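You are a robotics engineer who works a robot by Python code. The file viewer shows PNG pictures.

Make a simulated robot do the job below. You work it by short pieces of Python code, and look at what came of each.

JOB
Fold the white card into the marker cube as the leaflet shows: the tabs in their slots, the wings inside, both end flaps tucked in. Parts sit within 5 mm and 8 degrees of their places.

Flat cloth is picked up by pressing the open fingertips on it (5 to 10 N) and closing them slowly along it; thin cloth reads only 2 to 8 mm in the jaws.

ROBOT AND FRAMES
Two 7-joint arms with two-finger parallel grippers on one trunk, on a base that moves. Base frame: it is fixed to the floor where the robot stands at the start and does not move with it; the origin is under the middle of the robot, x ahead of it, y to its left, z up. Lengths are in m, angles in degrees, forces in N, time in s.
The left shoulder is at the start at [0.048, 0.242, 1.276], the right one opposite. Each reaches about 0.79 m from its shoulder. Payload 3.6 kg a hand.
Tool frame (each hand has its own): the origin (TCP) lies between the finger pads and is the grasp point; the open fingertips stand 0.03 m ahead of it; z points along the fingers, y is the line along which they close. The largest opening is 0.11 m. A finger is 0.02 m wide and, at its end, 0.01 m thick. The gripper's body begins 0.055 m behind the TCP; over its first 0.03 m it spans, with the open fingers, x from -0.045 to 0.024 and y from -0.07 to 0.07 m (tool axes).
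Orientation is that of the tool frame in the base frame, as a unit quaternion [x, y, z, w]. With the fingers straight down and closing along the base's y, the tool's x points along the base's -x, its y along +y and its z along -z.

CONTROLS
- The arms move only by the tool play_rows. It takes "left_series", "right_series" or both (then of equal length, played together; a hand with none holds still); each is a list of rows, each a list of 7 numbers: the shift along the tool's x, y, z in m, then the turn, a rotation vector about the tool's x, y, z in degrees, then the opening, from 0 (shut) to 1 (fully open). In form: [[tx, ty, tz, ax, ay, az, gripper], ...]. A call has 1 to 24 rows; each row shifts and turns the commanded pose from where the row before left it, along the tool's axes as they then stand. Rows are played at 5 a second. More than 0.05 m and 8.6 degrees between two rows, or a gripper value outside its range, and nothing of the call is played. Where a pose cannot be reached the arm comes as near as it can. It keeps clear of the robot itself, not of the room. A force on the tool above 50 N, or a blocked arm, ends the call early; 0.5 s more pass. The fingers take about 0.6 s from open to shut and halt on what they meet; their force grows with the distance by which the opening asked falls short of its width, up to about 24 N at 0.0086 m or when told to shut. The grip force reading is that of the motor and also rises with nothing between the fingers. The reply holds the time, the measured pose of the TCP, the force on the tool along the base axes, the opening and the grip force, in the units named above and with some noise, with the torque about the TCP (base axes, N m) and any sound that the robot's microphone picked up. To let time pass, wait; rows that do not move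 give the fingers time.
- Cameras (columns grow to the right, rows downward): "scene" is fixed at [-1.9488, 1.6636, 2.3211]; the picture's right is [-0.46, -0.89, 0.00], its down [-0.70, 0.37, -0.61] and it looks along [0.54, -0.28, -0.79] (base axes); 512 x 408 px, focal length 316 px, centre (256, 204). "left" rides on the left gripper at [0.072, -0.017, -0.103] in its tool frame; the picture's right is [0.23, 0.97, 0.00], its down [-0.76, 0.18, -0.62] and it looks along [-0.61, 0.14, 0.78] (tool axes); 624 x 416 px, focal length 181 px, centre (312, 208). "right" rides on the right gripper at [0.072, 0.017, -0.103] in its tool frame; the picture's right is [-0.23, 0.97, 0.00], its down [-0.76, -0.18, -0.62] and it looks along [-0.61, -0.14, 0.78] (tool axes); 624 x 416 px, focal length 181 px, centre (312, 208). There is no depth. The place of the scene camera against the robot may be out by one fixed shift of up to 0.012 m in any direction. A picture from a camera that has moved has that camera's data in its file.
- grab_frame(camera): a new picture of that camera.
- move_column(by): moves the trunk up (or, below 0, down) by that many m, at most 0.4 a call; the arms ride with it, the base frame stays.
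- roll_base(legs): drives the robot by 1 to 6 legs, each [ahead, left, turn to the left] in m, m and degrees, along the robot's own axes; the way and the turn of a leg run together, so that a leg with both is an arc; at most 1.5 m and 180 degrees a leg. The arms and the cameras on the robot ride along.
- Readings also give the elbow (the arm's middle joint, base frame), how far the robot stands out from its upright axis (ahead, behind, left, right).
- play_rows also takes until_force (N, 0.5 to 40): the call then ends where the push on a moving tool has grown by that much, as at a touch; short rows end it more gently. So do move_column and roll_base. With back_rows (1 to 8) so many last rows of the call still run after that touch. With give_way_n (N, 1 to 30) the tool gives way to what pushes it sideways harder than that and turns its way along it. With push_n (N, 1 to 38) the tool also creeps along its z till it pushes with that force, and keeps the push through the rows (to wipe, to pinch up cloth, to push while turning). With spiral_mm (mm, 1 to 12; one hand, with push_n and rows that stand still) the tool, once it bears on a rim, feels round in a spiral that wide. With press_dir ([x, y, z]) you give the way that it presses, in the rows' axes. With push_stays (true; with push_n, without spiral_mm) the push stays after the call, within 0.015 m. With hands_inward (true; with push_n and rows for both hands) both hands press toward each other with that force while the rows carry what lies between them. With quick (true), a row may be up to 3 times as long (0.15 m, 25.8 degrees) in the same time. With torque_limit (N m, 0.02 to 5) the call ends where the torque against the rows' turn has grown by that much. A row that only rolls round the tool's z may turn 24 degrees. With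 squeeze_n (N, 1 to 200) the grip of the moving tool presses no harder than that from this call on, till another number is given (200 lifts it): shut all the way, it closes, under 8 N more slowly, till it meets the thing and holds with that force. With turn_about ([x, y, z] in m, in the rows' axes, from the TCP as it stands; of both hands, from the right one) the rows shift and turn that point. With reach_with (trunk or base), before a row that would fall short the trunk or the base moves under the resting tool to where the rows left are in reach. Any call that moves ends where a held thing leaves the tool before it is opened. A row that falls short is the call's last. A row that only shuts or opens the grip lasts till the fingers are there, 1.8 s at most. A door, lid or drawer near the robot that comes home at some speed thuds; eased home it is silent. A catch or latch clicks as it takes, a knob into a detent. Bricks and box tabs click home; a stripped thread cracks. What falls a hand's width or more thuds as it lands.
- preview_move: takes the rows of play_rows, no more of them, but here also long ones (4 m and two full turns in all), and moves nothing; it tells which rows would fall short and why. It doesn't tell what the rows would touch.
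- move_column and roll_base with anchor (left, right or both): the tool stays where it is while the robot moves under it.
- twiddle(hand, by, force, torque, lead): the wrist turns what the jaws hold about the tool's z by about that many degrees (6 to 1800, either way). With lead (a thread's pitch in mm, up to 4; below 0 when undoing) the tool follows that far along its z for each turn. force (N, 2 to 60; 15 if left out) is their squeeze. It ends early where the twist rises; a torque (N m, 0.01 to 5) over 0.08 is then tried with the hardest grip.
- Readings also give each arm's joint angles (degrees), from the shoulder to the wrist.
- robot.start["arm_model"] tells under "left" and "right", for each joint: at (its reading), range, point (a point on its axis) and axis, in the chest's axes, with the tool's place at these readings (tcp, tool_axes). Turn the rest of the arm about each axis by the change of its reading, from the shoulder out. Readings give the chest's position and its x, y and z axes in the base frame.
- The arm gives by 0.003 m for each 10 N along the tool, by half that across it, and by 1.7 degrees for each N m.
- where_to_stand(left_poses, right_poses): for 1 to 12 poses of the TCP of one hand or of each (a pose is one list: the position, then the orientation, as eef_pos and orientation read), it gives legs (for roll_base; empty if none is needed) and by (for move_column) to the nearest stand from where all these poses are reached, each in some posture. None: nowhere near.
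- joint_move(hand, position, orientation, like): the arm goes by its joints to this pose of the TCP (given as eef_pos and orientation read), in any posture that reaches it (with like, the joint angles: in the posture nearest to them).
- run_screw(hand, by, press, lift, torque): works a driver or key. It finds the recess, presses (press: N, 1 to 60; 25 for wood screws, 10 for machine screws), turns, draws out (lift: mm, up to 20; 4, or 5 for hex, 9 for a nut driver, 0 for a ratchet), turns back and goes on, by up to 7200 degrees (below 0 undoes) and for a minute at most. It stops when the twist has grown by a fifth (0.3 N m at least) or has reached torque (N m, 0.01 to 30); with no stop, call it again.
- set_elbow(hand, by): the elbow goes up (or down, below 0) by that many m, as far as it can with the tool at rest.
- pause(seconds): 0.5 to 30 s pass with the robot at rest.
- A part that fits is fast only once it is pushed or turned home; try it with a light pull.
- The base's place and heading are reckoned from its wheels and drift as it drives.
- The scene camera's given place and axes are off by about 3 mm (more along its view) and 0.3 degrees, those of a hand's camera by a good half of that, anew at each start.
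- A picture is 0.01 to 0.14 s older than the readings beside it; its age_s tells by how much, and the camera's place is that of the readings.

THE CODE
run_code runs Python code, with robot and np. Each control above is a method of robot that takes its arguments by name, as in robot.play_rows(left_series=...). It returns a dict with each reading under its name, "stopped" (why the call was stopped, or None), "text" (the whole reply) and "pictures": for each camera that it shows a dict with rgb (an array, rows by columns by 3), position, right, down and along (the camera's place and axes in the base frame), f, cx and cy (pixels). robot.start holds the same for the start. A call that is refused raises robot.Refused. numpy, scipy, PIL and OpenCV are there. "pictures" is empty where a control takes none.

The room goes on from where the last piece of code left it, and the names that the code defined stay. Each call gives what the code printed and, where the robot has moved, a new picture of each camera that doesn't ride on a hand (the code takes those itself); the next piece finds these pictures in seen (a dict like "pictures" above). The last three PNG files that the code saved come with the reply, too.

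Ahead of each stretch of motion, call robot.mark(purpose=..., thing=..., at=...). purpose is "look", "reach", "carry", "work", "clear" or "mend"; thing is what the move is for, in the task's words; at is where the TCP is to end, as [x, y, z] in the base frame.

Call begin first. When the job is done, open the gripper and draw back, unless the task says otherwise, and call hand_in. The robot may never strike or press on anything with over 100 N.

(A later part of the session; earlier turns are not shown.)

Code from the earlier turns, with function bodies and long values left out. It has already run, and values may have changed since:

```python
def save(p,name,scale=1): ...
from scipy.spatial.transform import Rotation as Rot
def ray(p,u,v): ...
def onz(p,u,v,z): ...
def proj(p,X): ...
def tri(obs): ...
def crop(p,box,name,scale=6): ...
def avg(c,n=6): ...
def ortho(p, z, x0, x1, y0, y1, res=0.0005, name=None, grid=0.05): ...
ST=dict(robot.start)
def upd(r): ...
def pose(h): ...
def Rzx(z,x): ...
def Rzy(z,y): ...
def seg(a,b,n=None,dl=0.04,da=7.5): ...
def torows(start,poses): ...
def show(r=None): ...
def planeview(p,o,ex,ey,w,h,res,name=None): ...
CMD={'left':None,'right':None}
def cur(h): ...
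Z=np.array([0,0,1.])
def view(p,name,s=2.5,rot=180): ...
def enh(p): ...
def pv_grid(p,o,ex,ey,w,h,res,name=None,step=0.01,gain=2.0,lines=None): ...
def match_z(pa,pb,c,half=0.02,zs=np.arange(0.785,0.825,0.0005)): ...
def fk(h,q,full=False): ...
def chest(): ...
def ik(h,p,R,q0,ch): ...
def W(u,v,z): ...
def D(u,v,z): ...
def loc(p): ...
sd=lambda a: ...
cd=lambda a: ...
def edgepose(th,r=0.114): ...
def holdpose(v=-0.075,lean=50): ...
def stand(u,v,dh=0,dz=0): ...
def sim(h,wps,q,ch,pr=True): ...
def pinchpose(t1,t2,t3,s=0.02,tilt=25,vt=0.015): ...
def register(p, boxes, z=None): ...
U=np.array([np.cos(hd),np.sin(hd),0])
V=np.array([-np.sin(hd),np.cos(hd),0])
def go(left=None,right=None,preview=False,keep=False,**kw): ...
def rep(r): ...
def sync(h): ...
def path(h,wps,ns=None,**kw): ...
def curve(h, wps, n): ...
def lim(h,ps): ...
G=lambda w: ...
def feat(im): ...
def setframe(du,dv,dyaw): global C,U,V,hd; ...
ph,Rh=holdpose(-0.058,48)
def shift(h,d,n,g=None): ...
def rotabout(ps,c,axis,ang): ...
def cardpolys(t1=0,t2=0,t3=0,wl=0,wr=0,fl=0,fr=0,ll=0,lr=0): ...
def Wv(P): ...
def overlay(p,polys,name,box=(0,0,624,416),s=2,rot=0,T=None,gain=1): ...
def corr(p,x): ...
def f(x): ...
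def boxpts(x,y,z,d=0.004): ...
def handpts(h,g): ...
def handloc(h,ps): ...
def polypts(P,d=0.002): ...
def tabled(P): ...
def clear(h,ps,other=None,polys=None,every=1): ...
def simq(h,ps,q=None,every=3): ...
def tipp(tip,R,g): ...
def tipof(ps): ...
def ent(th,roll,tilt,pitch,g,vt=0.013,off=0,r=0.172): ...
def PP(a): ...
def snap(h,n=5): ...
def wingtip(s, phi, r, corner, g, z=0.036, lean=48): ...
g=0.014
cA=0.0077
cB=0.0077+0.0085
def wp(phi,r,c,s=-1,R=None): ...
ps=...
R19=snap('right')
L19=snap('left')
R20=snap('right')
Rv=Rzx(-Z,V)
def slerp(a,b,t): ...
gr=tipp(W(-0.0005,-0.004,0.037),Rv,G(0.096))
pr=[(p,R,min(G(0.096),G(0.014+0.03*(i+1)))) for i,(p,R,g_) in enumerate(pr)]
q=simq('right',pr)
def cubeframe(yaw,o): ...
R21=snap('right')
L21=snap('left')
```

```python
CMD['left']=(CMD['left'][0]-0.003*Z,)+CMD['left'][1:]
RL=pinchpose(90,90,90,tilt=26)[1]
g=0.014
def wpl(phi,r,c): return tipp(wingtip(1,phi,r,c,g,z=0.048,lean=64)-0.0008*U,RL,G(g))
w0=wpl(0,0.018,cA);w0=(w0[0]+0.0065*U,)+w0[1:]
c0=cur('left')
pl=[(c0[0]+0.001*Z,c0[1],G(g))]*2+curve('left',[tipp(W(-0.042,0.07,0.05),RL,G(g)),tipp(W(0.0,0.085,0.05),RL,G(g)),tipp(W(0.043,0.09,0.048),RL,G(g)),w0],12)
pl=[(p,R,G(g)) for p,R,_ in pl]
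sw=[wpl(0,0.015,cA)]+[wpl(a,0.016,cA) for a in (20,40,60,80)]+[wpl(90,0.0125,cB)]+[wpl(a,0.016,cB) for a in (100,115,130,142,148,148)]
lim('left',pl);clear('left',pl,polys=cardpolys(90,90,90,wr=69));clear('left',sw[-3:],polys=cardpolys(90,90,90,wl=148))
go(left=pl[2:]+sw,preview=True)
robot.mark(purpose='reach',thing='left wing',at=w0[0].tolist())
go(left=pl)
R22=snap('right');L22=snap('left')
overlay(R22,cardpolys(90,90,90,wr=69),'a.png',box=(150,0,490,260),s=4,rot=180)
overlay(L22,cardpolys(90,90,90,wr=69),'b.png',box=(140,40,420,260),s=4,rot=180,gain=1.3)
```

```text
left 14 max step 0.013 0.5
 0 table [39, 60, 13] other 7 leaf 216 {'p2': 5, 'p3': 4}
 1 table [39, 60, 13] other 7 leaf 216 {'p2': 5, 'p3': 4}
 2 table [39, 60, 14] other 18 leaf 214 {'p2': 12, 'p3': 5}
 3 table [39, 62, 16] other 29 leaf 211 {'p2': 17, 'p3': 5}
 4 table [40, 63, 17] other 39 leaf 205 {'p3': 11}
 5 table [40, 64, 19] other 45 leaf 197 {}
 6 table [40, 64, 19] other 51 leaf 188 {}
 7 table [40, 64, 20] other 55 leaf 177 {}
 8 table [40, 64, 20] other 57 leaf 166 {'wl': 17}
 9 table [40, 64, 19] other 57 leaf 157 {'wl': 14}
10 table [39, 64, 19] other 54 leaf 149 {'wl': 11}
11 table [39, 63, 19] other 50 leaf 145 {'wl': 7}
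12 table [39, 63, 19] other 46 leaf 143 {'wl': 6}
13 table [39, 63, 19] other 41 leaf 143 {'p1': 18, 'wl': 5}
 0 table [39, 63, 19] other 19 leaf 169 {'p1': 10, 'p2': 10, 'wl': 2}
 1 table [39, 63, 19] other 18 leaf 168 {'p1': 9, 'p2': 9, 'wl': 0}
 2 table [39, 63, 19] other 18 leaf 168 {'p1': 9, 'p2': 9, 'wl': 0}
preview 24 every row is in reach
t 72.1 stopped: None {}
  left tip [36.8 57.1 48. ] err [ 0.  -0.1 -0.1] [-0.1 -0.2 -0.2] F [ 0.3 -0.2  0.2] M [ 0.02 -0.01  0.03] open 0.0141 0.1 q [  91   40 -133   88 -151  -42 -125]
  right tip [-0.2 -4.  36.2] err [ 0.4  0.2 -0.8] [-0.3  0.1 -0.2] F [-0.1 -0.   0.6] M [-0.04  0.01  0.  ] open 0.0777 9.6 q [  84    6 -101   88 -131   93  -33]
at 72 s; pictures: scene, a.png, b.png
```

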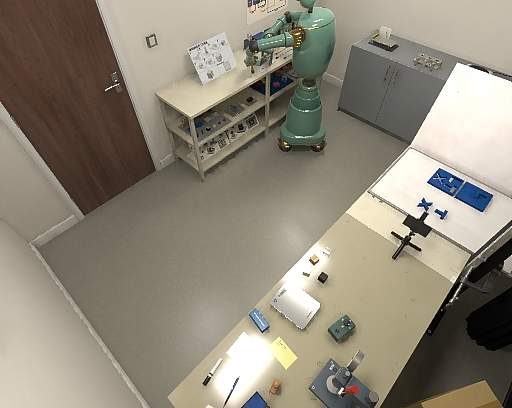

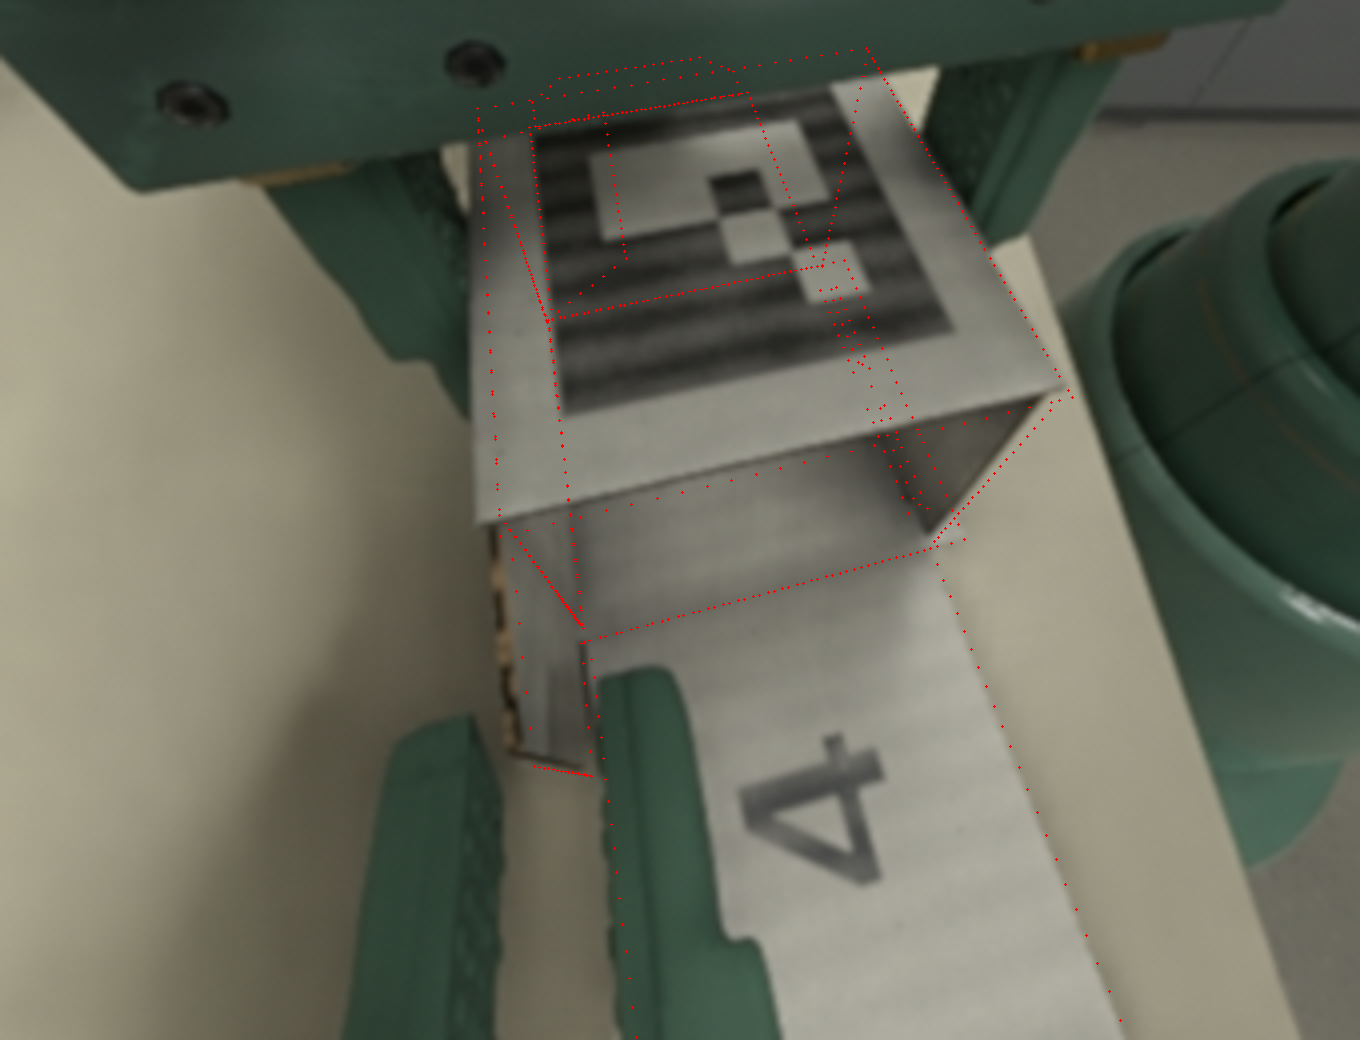

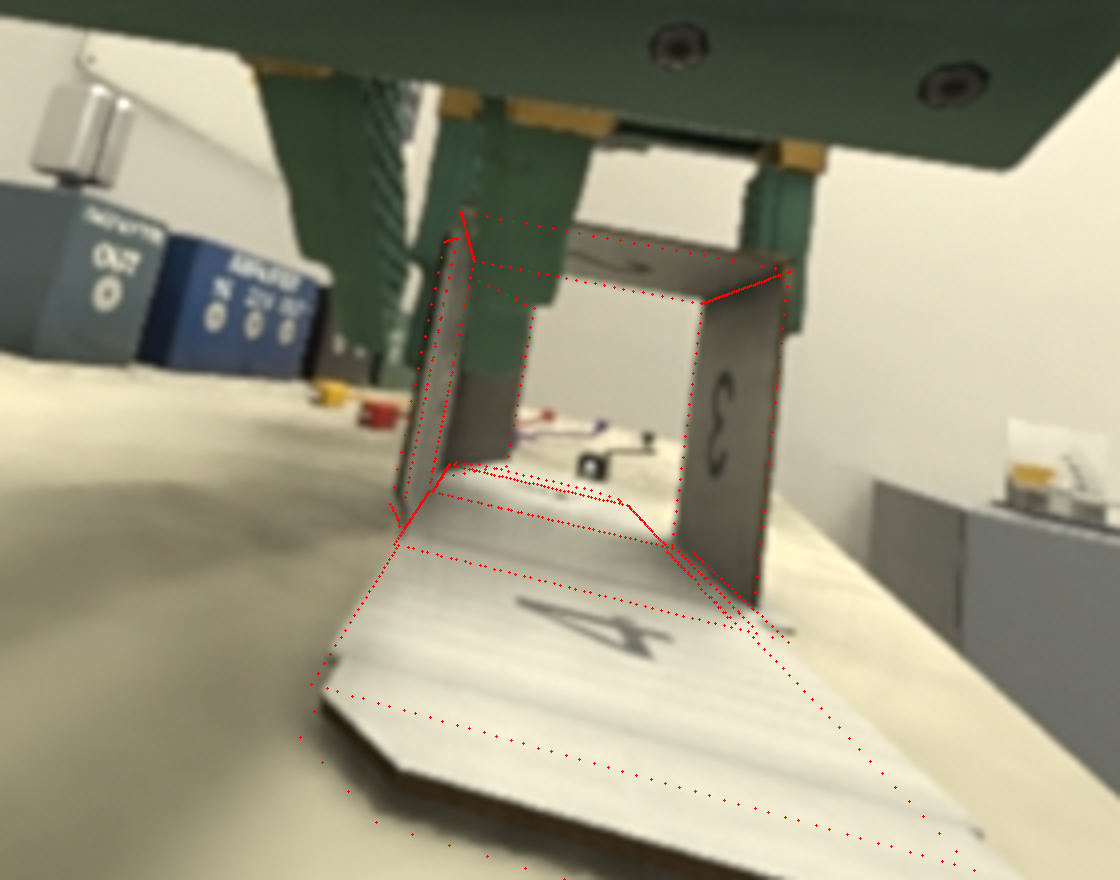

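```python
robot.mark(purpose='work',thing='left wing (fold in)',at=sw[-1][0].tolist())
out=wpl(90,0.016,cB);out=(out[0]+0.022*V+0.004*Z,)+out[1:]
go(left=sw+[wpl(120,0.016,cB),wpl(95,0.016,cB),out])
R23=snap('right');L23=snap('left')
overlay(R23,cardpolys(90,90,90,wr=69,wl=78),'a.png',box=(150,0,490,260),s=4,rot=180)
overlay(L23,cardpolys(90,90,90,wr=69,wl=78),'b.png',box=(180,0,460,260),s=4,rot=180,gain=1.3)
```

```text
t 75.6 stopped: None {}
  left tip [ 4.8 64.2 53.6] err [-0.2  2.2  1.5] [-0.1 -0.2 -0. ] F [ 0.1  0.3 -0.3] M [-0.02 -0.03  0.01] open 0.0141 0.0 q [  92   45 -134   96 -154  -37 -129]
  right tip [-0.  -4.1 36.2] err [ 0.5  0.1 -0.8] [-0.3  0.1 -0.2] F [0.  0.9 1.3] M [-0.01  0.09  0.  ] open 0.0777 9.5 q [  84    6 -101   88 -131   93  -33]
at 76 s; pictures: scene, a.png, b.png
```

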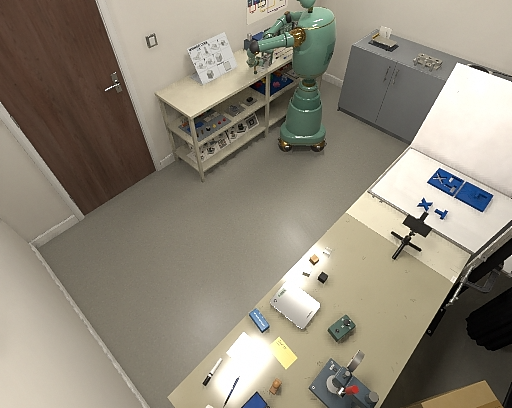

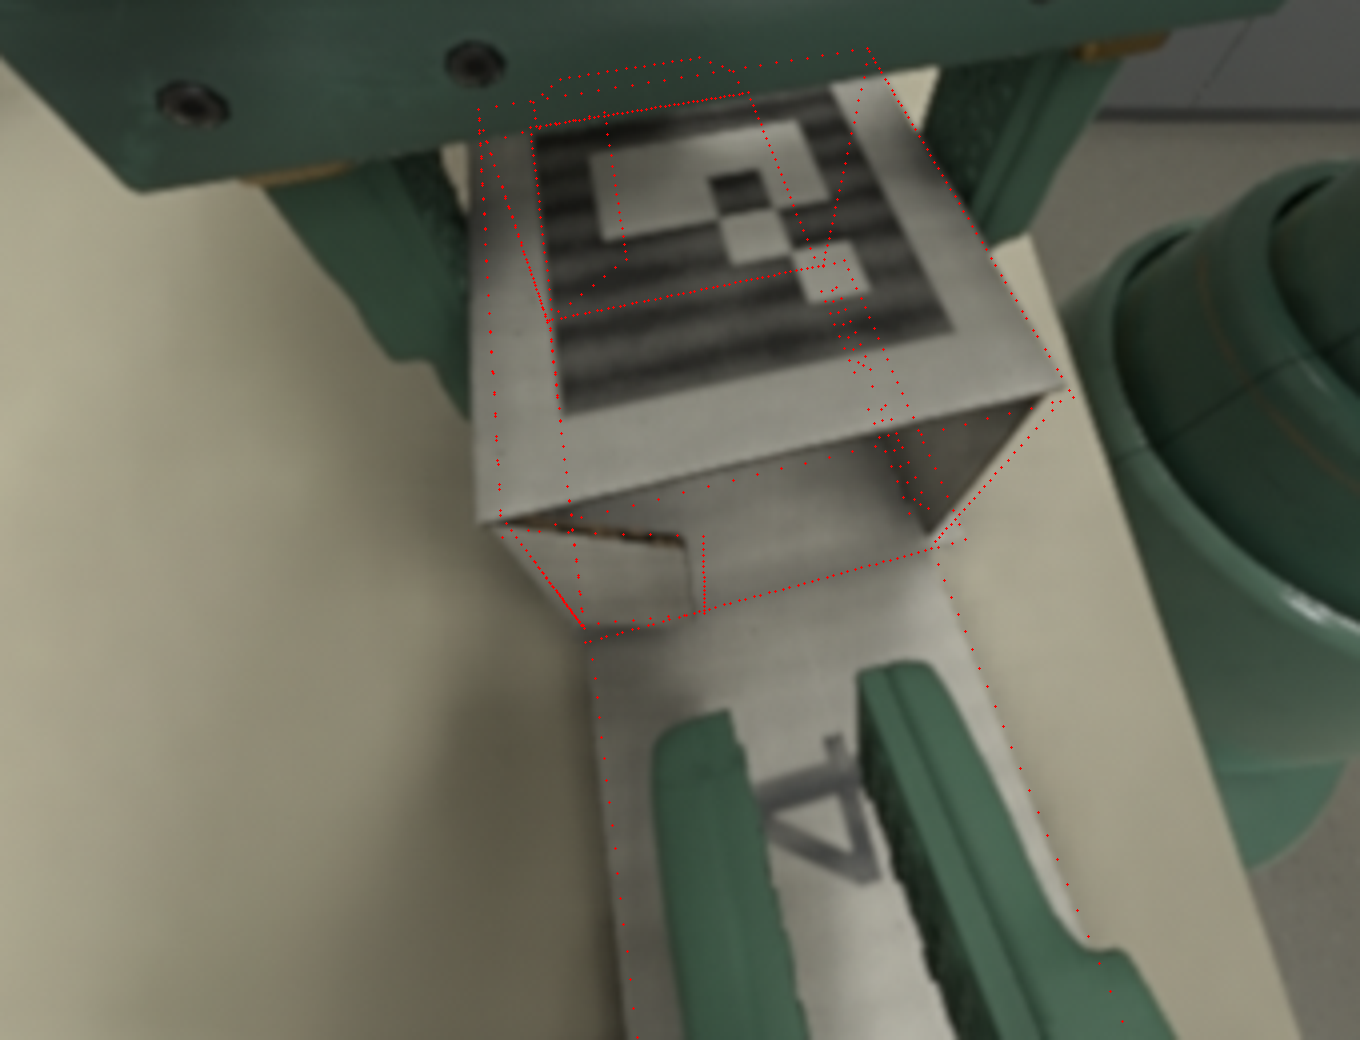

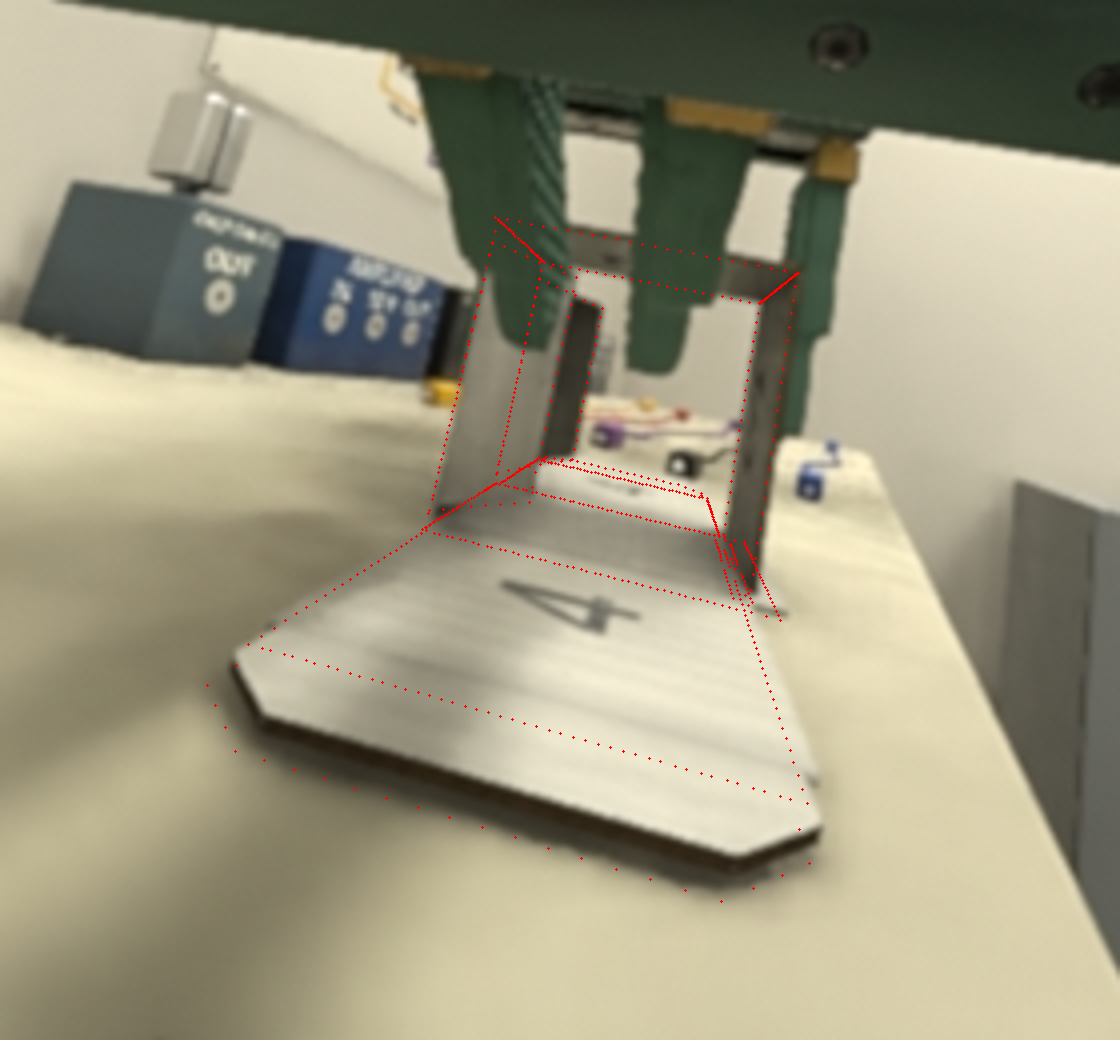

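```python
tR,QR=pose('right');Qc=Rot.from_matrix(np.stack([U,V,Z],1))*Rot.from_euler('x',1.0,degrees=True)
REL=[QR.inv().apply(W(0,0,0.0007)-tR),QR.inv()*Qc]
def cube(ps=None):
    t,Q=(ps or pose('right'))[:2];return t+Q.apply(REL[0]),Q*REL[1]
def cpol(cf,**k):
    kk=dict(wl=75,wr=69);kk.update(k);B=np.stack([U,V,Z])
    return {n:(cf[0]+cf[1].apply(P)-W(0,0,0))@B.T for n,P in cardpolys(90,90,90,**kk).items()}
def LP(cf,v,z,al,u=-0.008,g=0.0): return tipp(cf[0]+cf[1].apply([u,v,z+0.0007]),cf[1]*Rzx([1,0,0],[0,cd(al),sd(al)]),G(g))
YAW=-85
Qy=Rot.from_rotvec(Z*np.radians(YAW))
air=tipp(W(0.015,-0.03,0.037+0.115),Qy*Rv,0)
c0=cur('right');N=20
pr=curve('right',[(c0[0]+0.075*Z,c0[1],0),(air[0],air[1],0),air],N)
cf=cube(air)
preL=LP(cf,-0.127,0,180,u=-0.052,g=0.016)
cl=cur('left')
pl=curve('left',[tipp(W(-0.01,0.085,0.15),slerp(cl[1],preL[1],0.1),G(.016)),tipp(W(-0.10,0.09,0.15),slerp(cl[1],preL[1],0.7),G(.016)),preL],N)
lim('left',pl);lim('right',pr)
clear('left',pl,other=[(p,R,0.71) for p,R,_ in pr],polys=[cpol(cube(q)) for q in pr])
go(left=pl,right=pr,preview=True)
fut=[preL,LP(cf,-.126,0,180),LP(cf,-.107,.014,70),LP(cf,.126,0,0),LP(cf,.107,.014,110),LP(cf,.11,-.01,116),LP(cf,.06,.065,200),LP(cf,-.11,-.01,244),LP(cf,-.06,.065,160)]
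go(left=fut,right=[air],preview=True)
ql=np.array(ST['left_joint angles'],float);a=cur('left')
for b in fut:
    for c in seg(a,b,dl=0.06,da=15): ql,e=ik('left',c[0],c[1],ql,chest())
    a=b;print(ql.round(0),round(e,1))
clear('left',fut,other=[(*air[:2],0.71)])
```

```text
left 20 max step 0.011 6.8
right 20 max step 0.01 7.6
 0 table [52, 75, 31] other 43 leaf 178 {'wl': 19}
 1 table [62, 83, 40] other 45 leaf 183 {}
 2 table [71, 90, 49] other 48 leaf 192 {}
 3 table [81, 97, 58] other 53 leaf 200 {}
 4 table [89, 102, 66] other 57 leaf 207 {}
 5 table [97, 105, 73] other 54 leaf 216 {}
 6 table [103, 106, 82] other 51 leaf 228 {}
 7 table [109, 106, 92] other 49 leaf 237 {}
 8 table [112, 103, 103] other 49 leaf 244 {}
 9 table [115, 100, 116] other 51 leaf 248 {}
10 table [116, 96, 129] other 56 leaf 253 {}
11 table [116, 91, 140] other 62 leaf 257 {}
12 table [115, 88, 148] other 67 leaf 262 {}
13 table [114, 86, 155] other 75 leaf 267 {}
14 table [112, 86, 158] other 84 leaf 273 {}
15 table [111, 83, 158] other 92 leaf 280 {}
16 table [107, 77, 158] other 98 leaf 287 {}
17 table [103, 70, 156] other 102 leaf 293 {}
18 table [98, 63, 155] other 104 leaf 298 {}
19 table [94, 57, 153] other 106 leaf 303 {'fr': 17, 'lr': 18}
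preview 20 every row is in reach
preview 9 every row is in reach
[  73.   53. -125.  116. -125.  -43.  -80.] 0.0
[  69.   47. -119.  116. -121.  -37.  -87.] 0.0
[  77.   45. -125.  115. -114.  -40.   24.] 0.0
[  82.   23. -126.   56. -119.  -73.  149.] 0.0
[  78.   30. -111.   67. -136.  -62.   40.] 0.0
[  75.   27. -111.   60. -136.  -66.   35.] 0.0
[  80.   41. -107.   90. -144.  -47.  -55.] 0.0
[  56.   49. -101.  111. -145.  -32. -131.] 0.0
[  83.   48. -119.  116. -122.  -35.  -51.] 0.0
 0 table [94, 57, 153] other 106 leaf 303
 1 table [99, 57, 144] other 77 leaf 307
 2 table [112, 67, 147] other 57 leaf 293
 3 table [104, 60, 88] other 81 leaf 43
 4 table [116, 70, 163] other 60 leaf 98
 5 table [92, 42, 138] other 77 leaf 88
 6 table [165, 120, 150] other 33 leaf 160
 7 table [87, 58, 74] other 58 leaf 285
 8 table [162, 111, 195] other 29 leaf 282
at 76 s; pictures: scene
```

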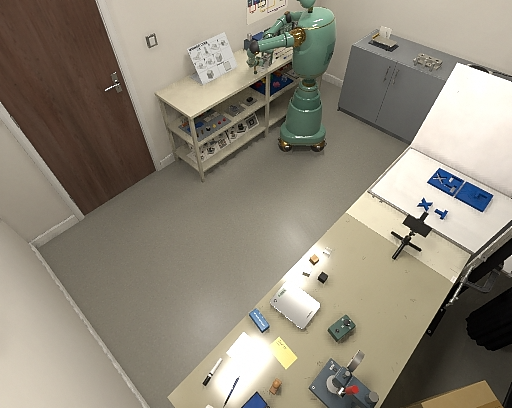

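```python
air=tipp(W(0.005,-0.03,0.037+0.115),Qy*Rv,0)
pr=curve('right',[(c0[0]+0.075*Z,c0[1],0),(air[0],air[1],0),air],N)
cf=cube(air);preL=LP(cf,-0.127,0,180,u=-0.052,g=0.016)
pl=curve('left',[tipp(W(-0.01,0.085,0.15),slerp(cl[1],preL[1],0.1),G(.016)),tipp(W(-0.11,0.09,0.15),slerp(cl[1],preL[1],0.7),G(.016)),preL],N)
robot.mark(purpose='carry',thing='the folded tube (held up for its lips and end flaps)',at=air[0].tolist())
go(left=pl,right=pr)
R24=snap('right');L24=snap('left')
overlay(R24,cpol(cube()),'a.png',box=(150,0,490,260),s=4,rot=180)
overlay(L24,cpol(cube()),'b.png',box=(150,0,490,260),s=4,rot=90,gain=1.1)
```

```text
t 80.1 stopped: None {}
  left tip [-122.    11.9  113.3] err [ 0.2  1.4 -1. ] [-0.  -0.1 -0.5] F [ 0.2 -0.4 -0.3] M [-0.03 -0.01 -0.07] open 0.0141 0.1 q [  72   54 -125  117 -126  -43  -81]
  right tip [  4.1 -30.2 152.2] err [-0.8 -0.   0.2] [-0.4  0.1  0.1] F [-0.4 -1.  -1.1] M [-0.01 -0.03 -0.01] open 0.0776 9.6 q [  87   12  -84   98 -138  117   40]
at 80 s; pictures: scene, a.png, b.png
```

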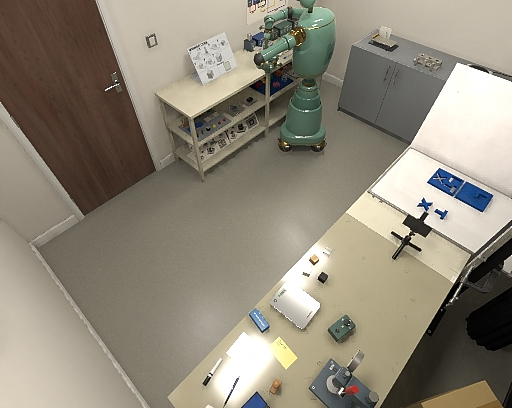

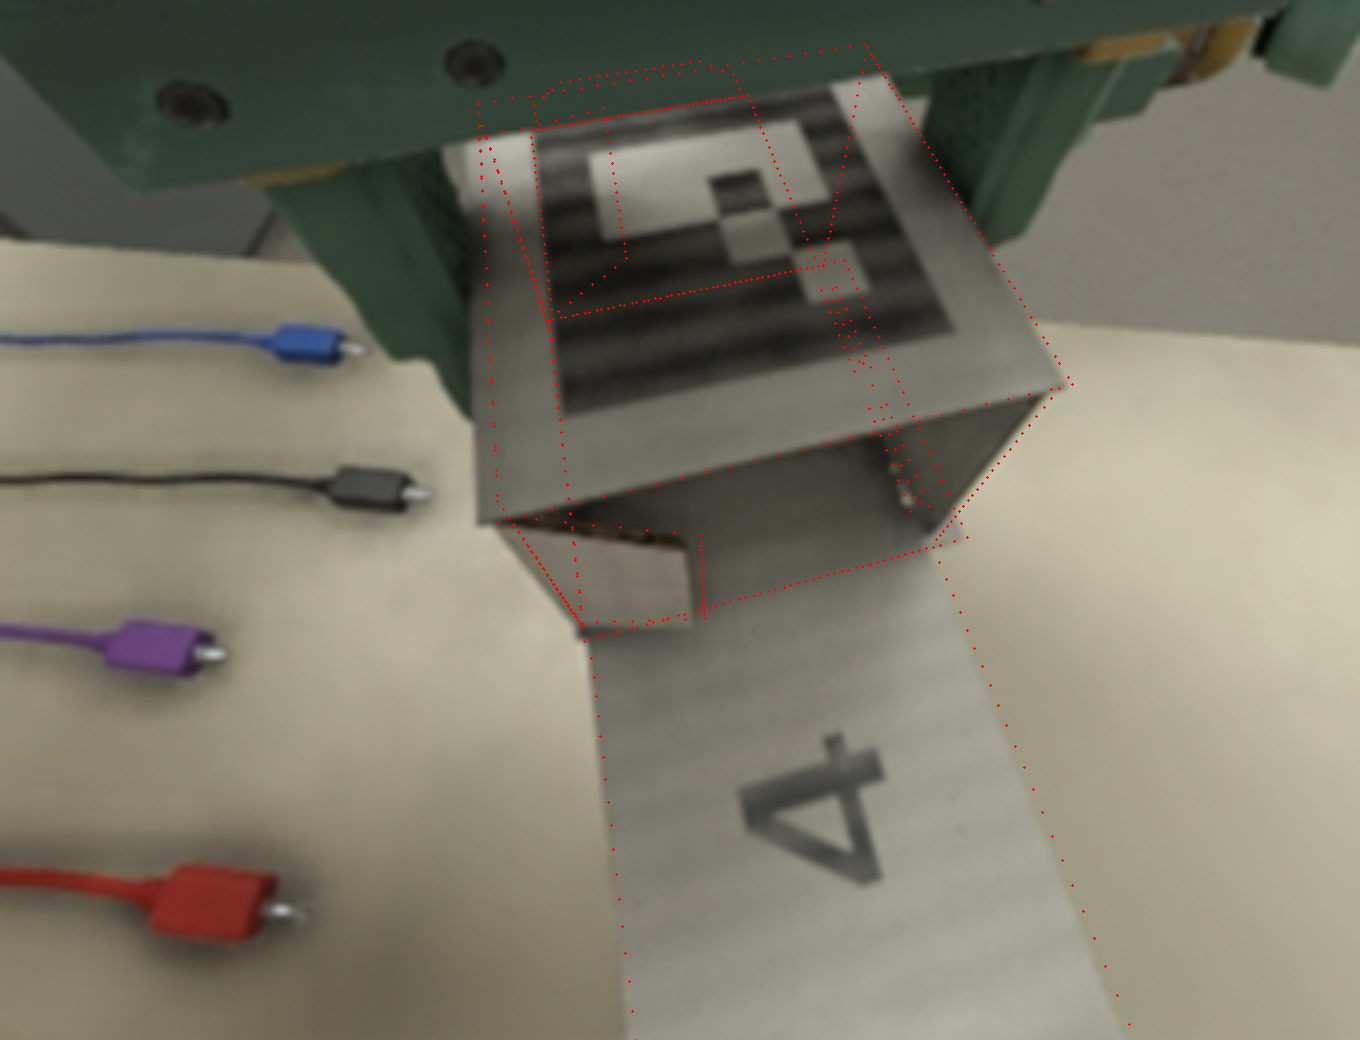

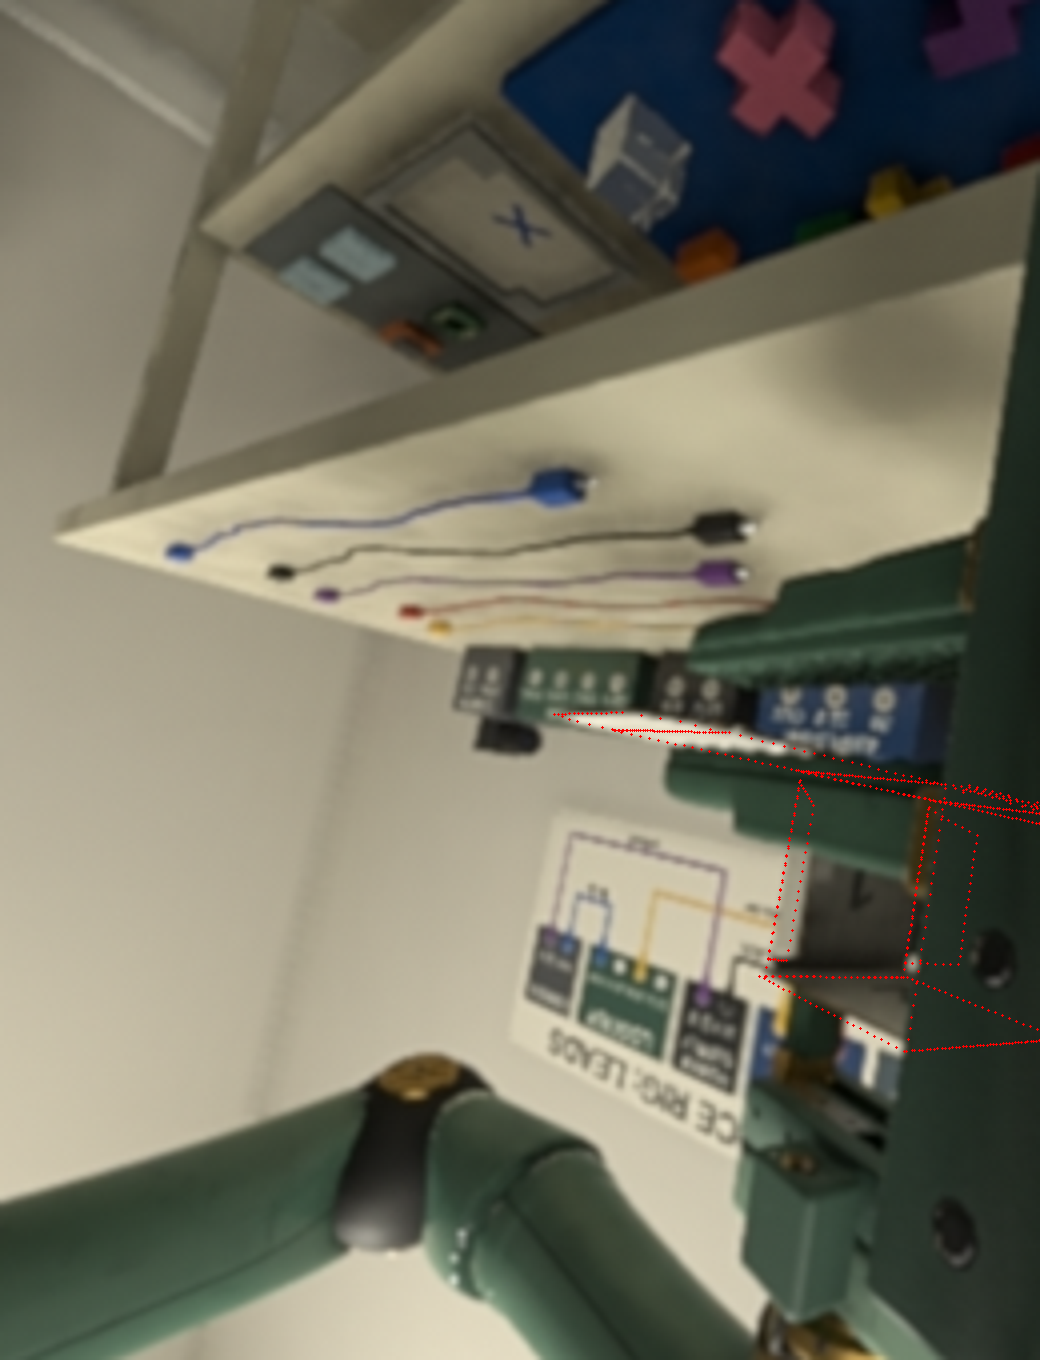

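```python
CF=cube()
def lippose(s,f,lam,g,u=-0.011,d=0.015,n=0.0):
    a=f+lam;y=0.038+0.074*cd(f)+d*cd(a)+n*sd(a);z=0.074*sd(f)+d*sd(a)-n*cd(a)
    return LP(CF,s*y,z,a if s>0 else 180-a,u=u,g=g)
def inCube(X): return (CF[1].inv().apply(np.array(X)-CF[0])*1000).round(1)
ps=path('left',[lippose(-1,0,0,0.013)],[4])+[lippose(-1,0,0,0)]*2
robot.mark(purpose='reach',thing='lip of the first end flap',at=ps[-1][0].tolist())
go(left=ps,squeeze_n=8)
ps=[lippose(-1,0.08*l,l,0) for l in list(np.linspace(5,98,15))+[103,105]];lim('left',ps)
clear('left',ps[-1:],polys=cpol(CF,fr=8.4,lr=105))
robot.mark(purpose='work',thing='lip of the first end flap (fold up)',at=ps[-1][0].tolist())
go(left=ps)
R25=snap('right');L25=snap('left')
overlay(R25,cpol(cube()),'a.png',box=(150,0,490,260),s=3,rot=180)
overlay(L25,cpol(cube(),fr=8.4,lr=105),'b.png',box=(50,0,450,260),s=3,gain=1.1)
```

```text
t 82.2 stopped: None {'left_mean force': [0.49, 0.97, 0.13], 'right_mean force': [-0.2, -0.56, -0.04]}
  left tip [-118.6  -30.8  116. ] err [0.6 0.2 1.2] [-0.1  0.  -0.2] F [0.4 0.  0.5] M [ 0.   -0.04  0.03] open 0.0009 12.5 q [  67   48 -119  117 -121  -37  -88]
  right tip [  4.4 -30.5 152.6] err [-0.4 -0.1  0.6] [-0.6  0.3  0.1] F [-0.2  0.  -1.2] M [-0.05  0.08  0.02] open 0.0776 9.3 q [  87   12  -84   98 -138  117   40]
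left 17 max step 0.003 7.2
 0 table [122, 75, 155] other 57 leaf 306 {'fr': 1, 'lr': 0}
t 85.9 stopped: None {}
  left tip [-97.3 -28.8 139.9] err [ 1. -0.  0.] [-0.3 -0.3 -0.5] F [1.3 0.4 0.7] M [-0.11 -0.04  0.07] open 0.0013 12.7 q [  80   46 -128  118 -111  -42   24]
  right tip [  4.3 -30.4 152.5] err [-0.5 -0.2  0.5] [-0.4  0.4  0.1] F [-1.3 -1.8  0.5] M [0.12 0.11 0.16] open 0.0776 9.6 q [  87   12  -84   98 -138  117   40]
at 86 s; pictures: scene, a.png, b.png
```

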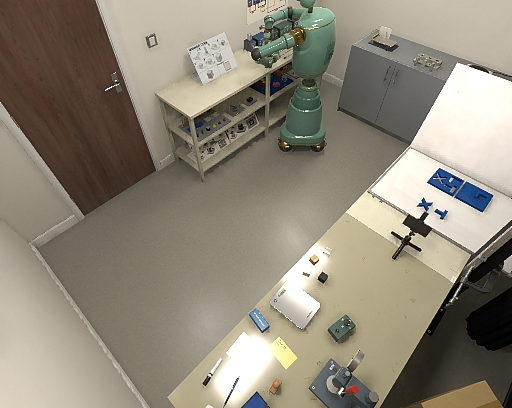

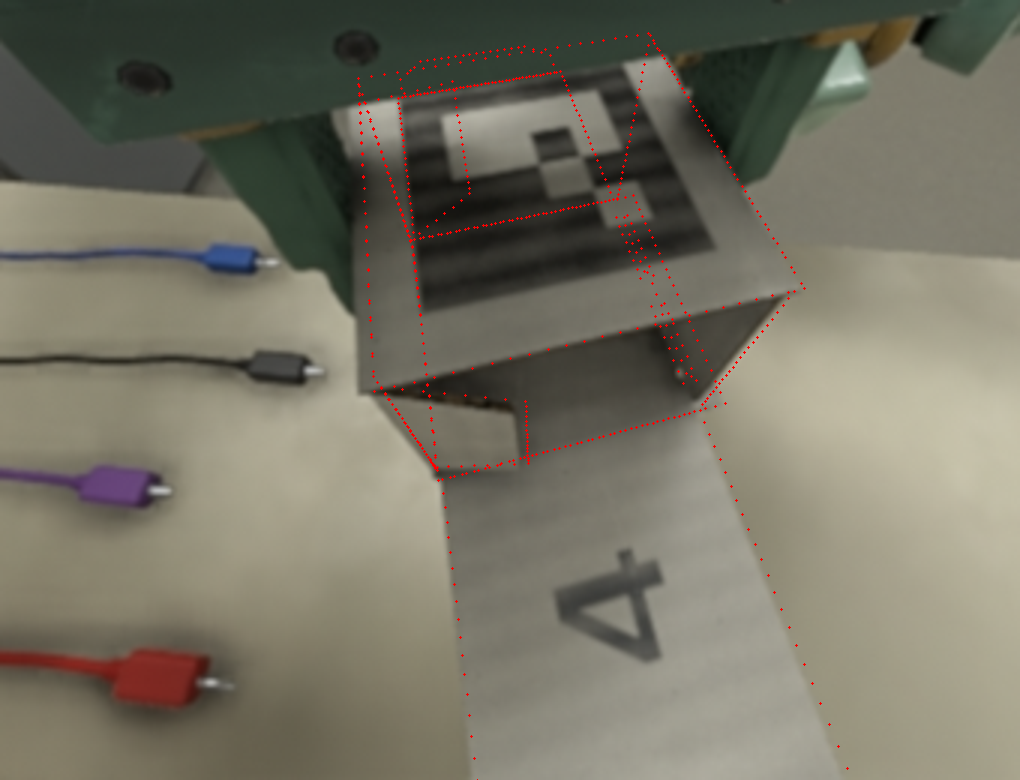

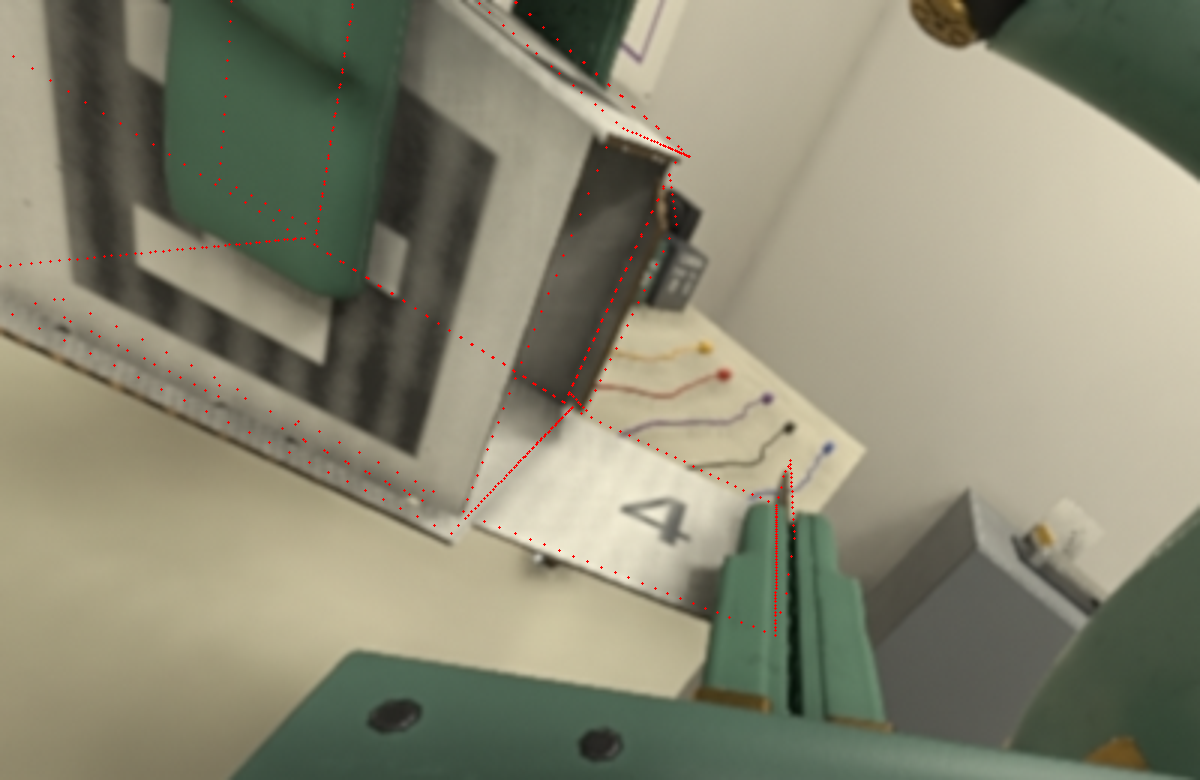

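```python
c0=cur('left');gg=G(0.013)
pre2=lippose(1,0,0,0.013,u=-0.050)
pl=[(c0[0],c0[1],gg)]+curve('left',[LP(CF,-0.112,0.03,66,u=-0.09,g=.013),LP(CF,-0.07,0.015,45,u=-0.085,g=.013),LP(CF,0.125,0.0,5,u=-0.075,g=.013),pre2],15)
pl=[(p,R,gg) for p,R,_ in pl];lim('left',pl)
clear('left',pl,polys=cpol(CF,fr=3,lr=45))
robot.mark(purpose='reach',thing='lip of the second end flap',at=pre2[0].tolist())
go(left=pl)
R26=snap('right');L26=snap('left')
overlay(R26,cpol(cube()),'a.png',box=(150,0,490,260),s=3,rot=180)
overlay(L26,cpol(cube(),fr=0,lr=45),'b.png',box=(200,60,420,260),s=5,rot=90,gain=1.1)
```

```text
left 16 max step 0.03 7.7
 0 table [120, 75, 155] other 57 leaf 306 {'fr': 2, 'lr': 3}
 1 table [120, 75, 156] other 68 leaf 305 {'fr': 7, 'lr': 3}
 2 table [121, 75, 156] other 70 leaf 303 {'fr': 7, 'lr': 8}
 3 table [120, 73, 154] other 69 leaf 299 {'fr': 14, 'lr': 18}
 4 table [118, 71, 150] other 62 leaf 289 {}
 5 table [115, 66, 144] other 53 leaf 275 {}
 6 table [111, 62, 138] other 42 leaf 256 {}
 7 table [108, 58, 130] other 34 leaf 232 {}
 8 table [104, 55, 122] other 28 leaf 206 {}
 9 table [101, 53, 114] other 30 leaf 171 {}
10 table [99, 53, 106] other 42 leaf 137 {}
11 table [98, 53, 100] other 65 leaf 108 {}
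12 table [97, 55, 95] other 86 leaf 85 {}
13 table [97, 57, 91] other 101 leaf 68 {}
14 table [97, 58, 87] other 109 leaf 59 {'fl': 18}
15 table [97, 59, 86] other 109 leaf 55 {'fl': 15, 'll': 16}
t 89.9 stopped: None {}
  left tip [130.9  29.9 120.7] err [ 1.1 -1.5  1.2] [ 0.1 -0.1 -0.4] F [ 0.2  0.7 -0.1] M [ 0.04 -0.01 -0.01] open 0.0135 0.2 q [  83   29 -127   61 -119  -76  149]
  right tip [  4.7 -30.3 152.4] err [-0.2 -0.   0.4] [-0.4  0.1 -0.4] F [ 0.8  0.7 -0.4] M [-0.01  0.01 -0.02] open 0.0776 8.7 q [  87   12  -84   98 -138  117   40]
at 90 s; pictures: scene, a.png, b.png
```

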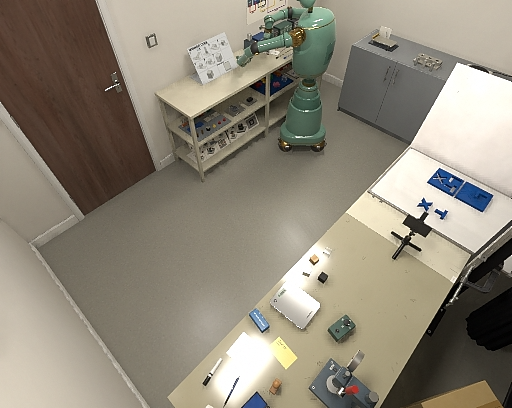

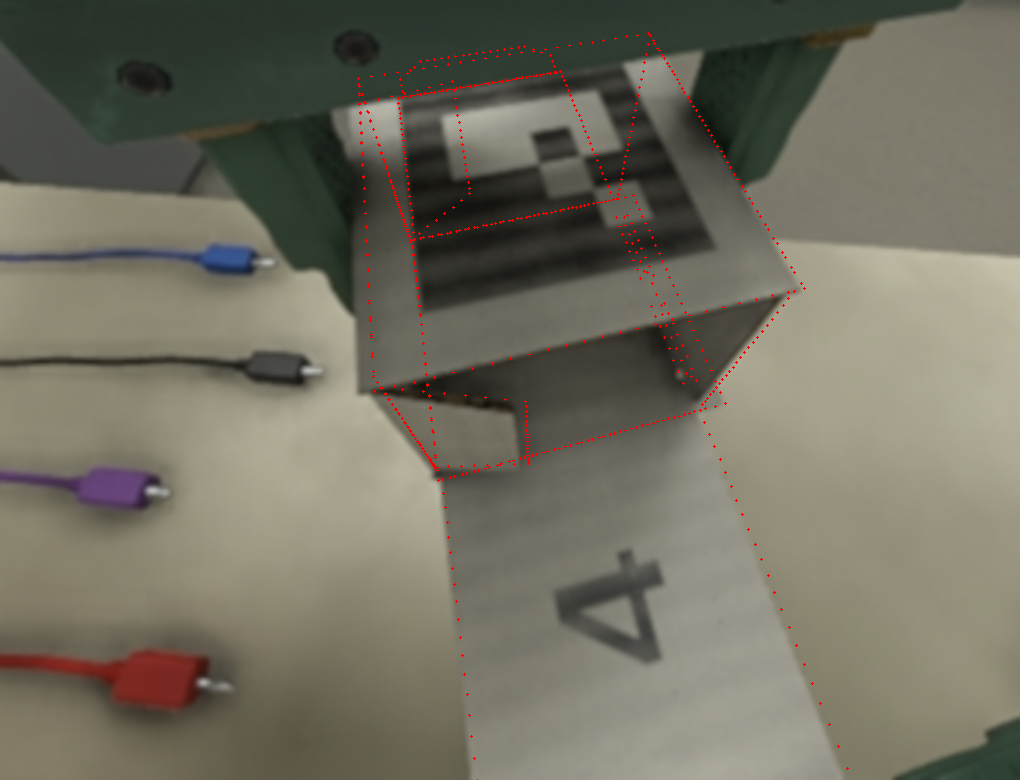

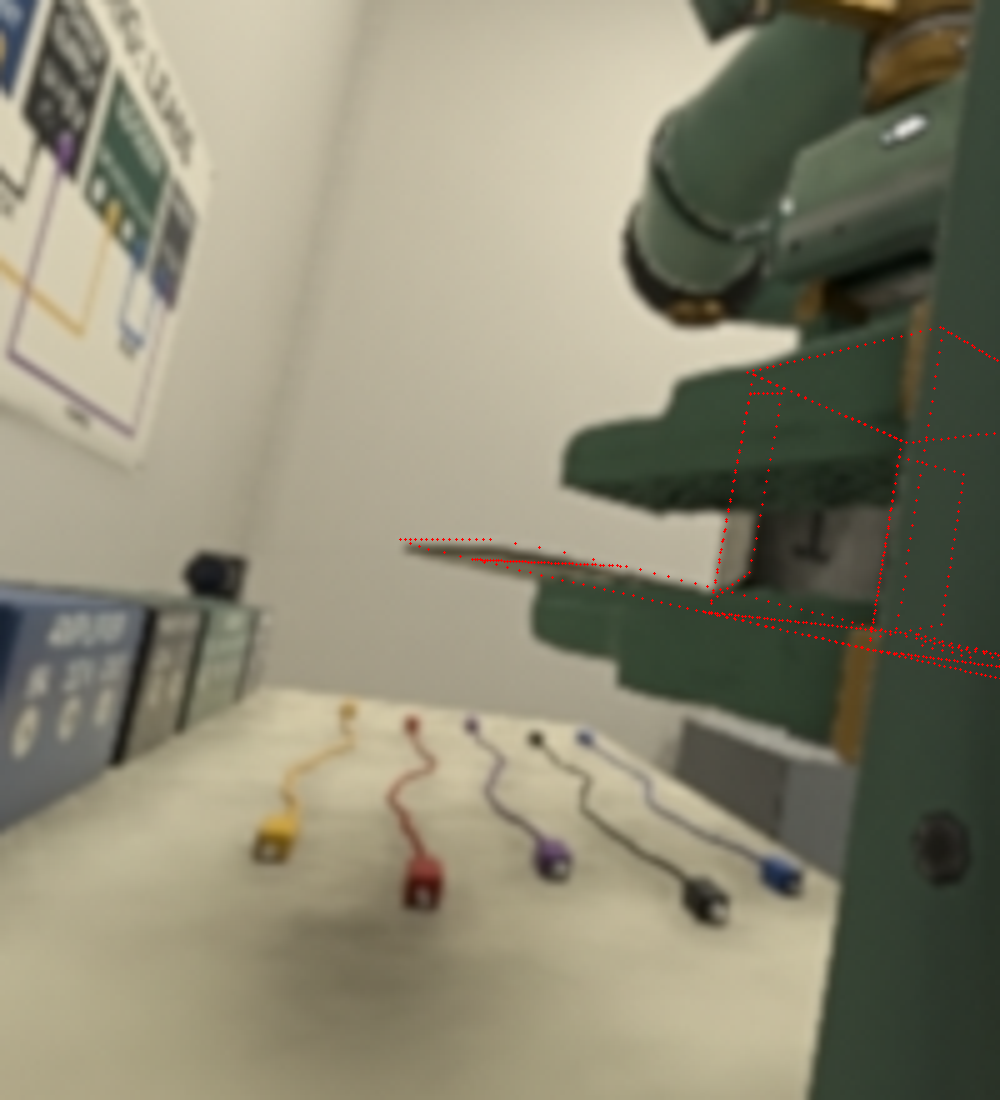

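```python
CF=cube()
ps=path('left',[lippose(1,-0.7,0,0.013)],[4])+[lippose(1,-0.7,0,0)]*2
go(left=ps)
ps=[lippose(1,0.08*l,l,0) for l in list(np.linspace(5,98,15))+[103,105]];lim('left',ps)
robot.mark(purpose='work',thing='lip of the second end flap (fold up)',at=ps[-1][0].tolist())
go(left=ps)
R27=snap('right');L27=snap('left')
overlay(R27,cpol(cube(),fl=8.4,ll=105),'a.png',box=(150,0,490,260),s=3,rot=180)
overlay(L27,cpol(cube(),fl=8.4,ll=105,lr=45),'b.png',box=(200,0,624,260),s=3,gain=1.1)
```

```text
t 92.3 stopped: None {'left_mean force': [-0.54, -0.8, 0.31], 'right_mean force': [0.65, 0.83, 0.13]}
  left tip [135.  -11.7 120.5] err [ 0.7 -3.2  1.4] [-0.3 -0.1 -0.4] F [-0.8 -0.5 -0.2] M [-0.01  0.01  0.  ] open 0.0017 8.7 q [  82   23 -126   58 -118  -74  149]
  right tip [  5.4 -31.5 152.4] err [ 0.5 -1.3  0.4] [-0.3  0.2 -0.4] F [ 2.4 -0.2  0.2] M [ 0.02 -0.11 -0.05] open 0.0776 9.1 q [  87   12  -84   98 -139  117   40]
left 17 max step 0.003 7.2
t 96.0 stopped: None {}
  left tip [113.7 -11.1 147.4] err [ 1.6 -0.9  3.2] [-0.1 -0.  -0.4] F [-1.8  0.2 -0.1] M [0.06 0.03 0.06] open 0.0018 8.0 q [  79   32 -112   72 -136  -60   35]
  right tip [  5.4 -31.7 152.7] err [ 0.3 -1.6  0.7] [-0.3 -0.2 -0.4] F [1.5 0.2 0. ] M [-0.02 -0.19 -0.12] open 0.0776 9.5 q [  87   12  -84   98 -139  117   41]
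at 96 s; pictures: scene, a.png, b.png
```

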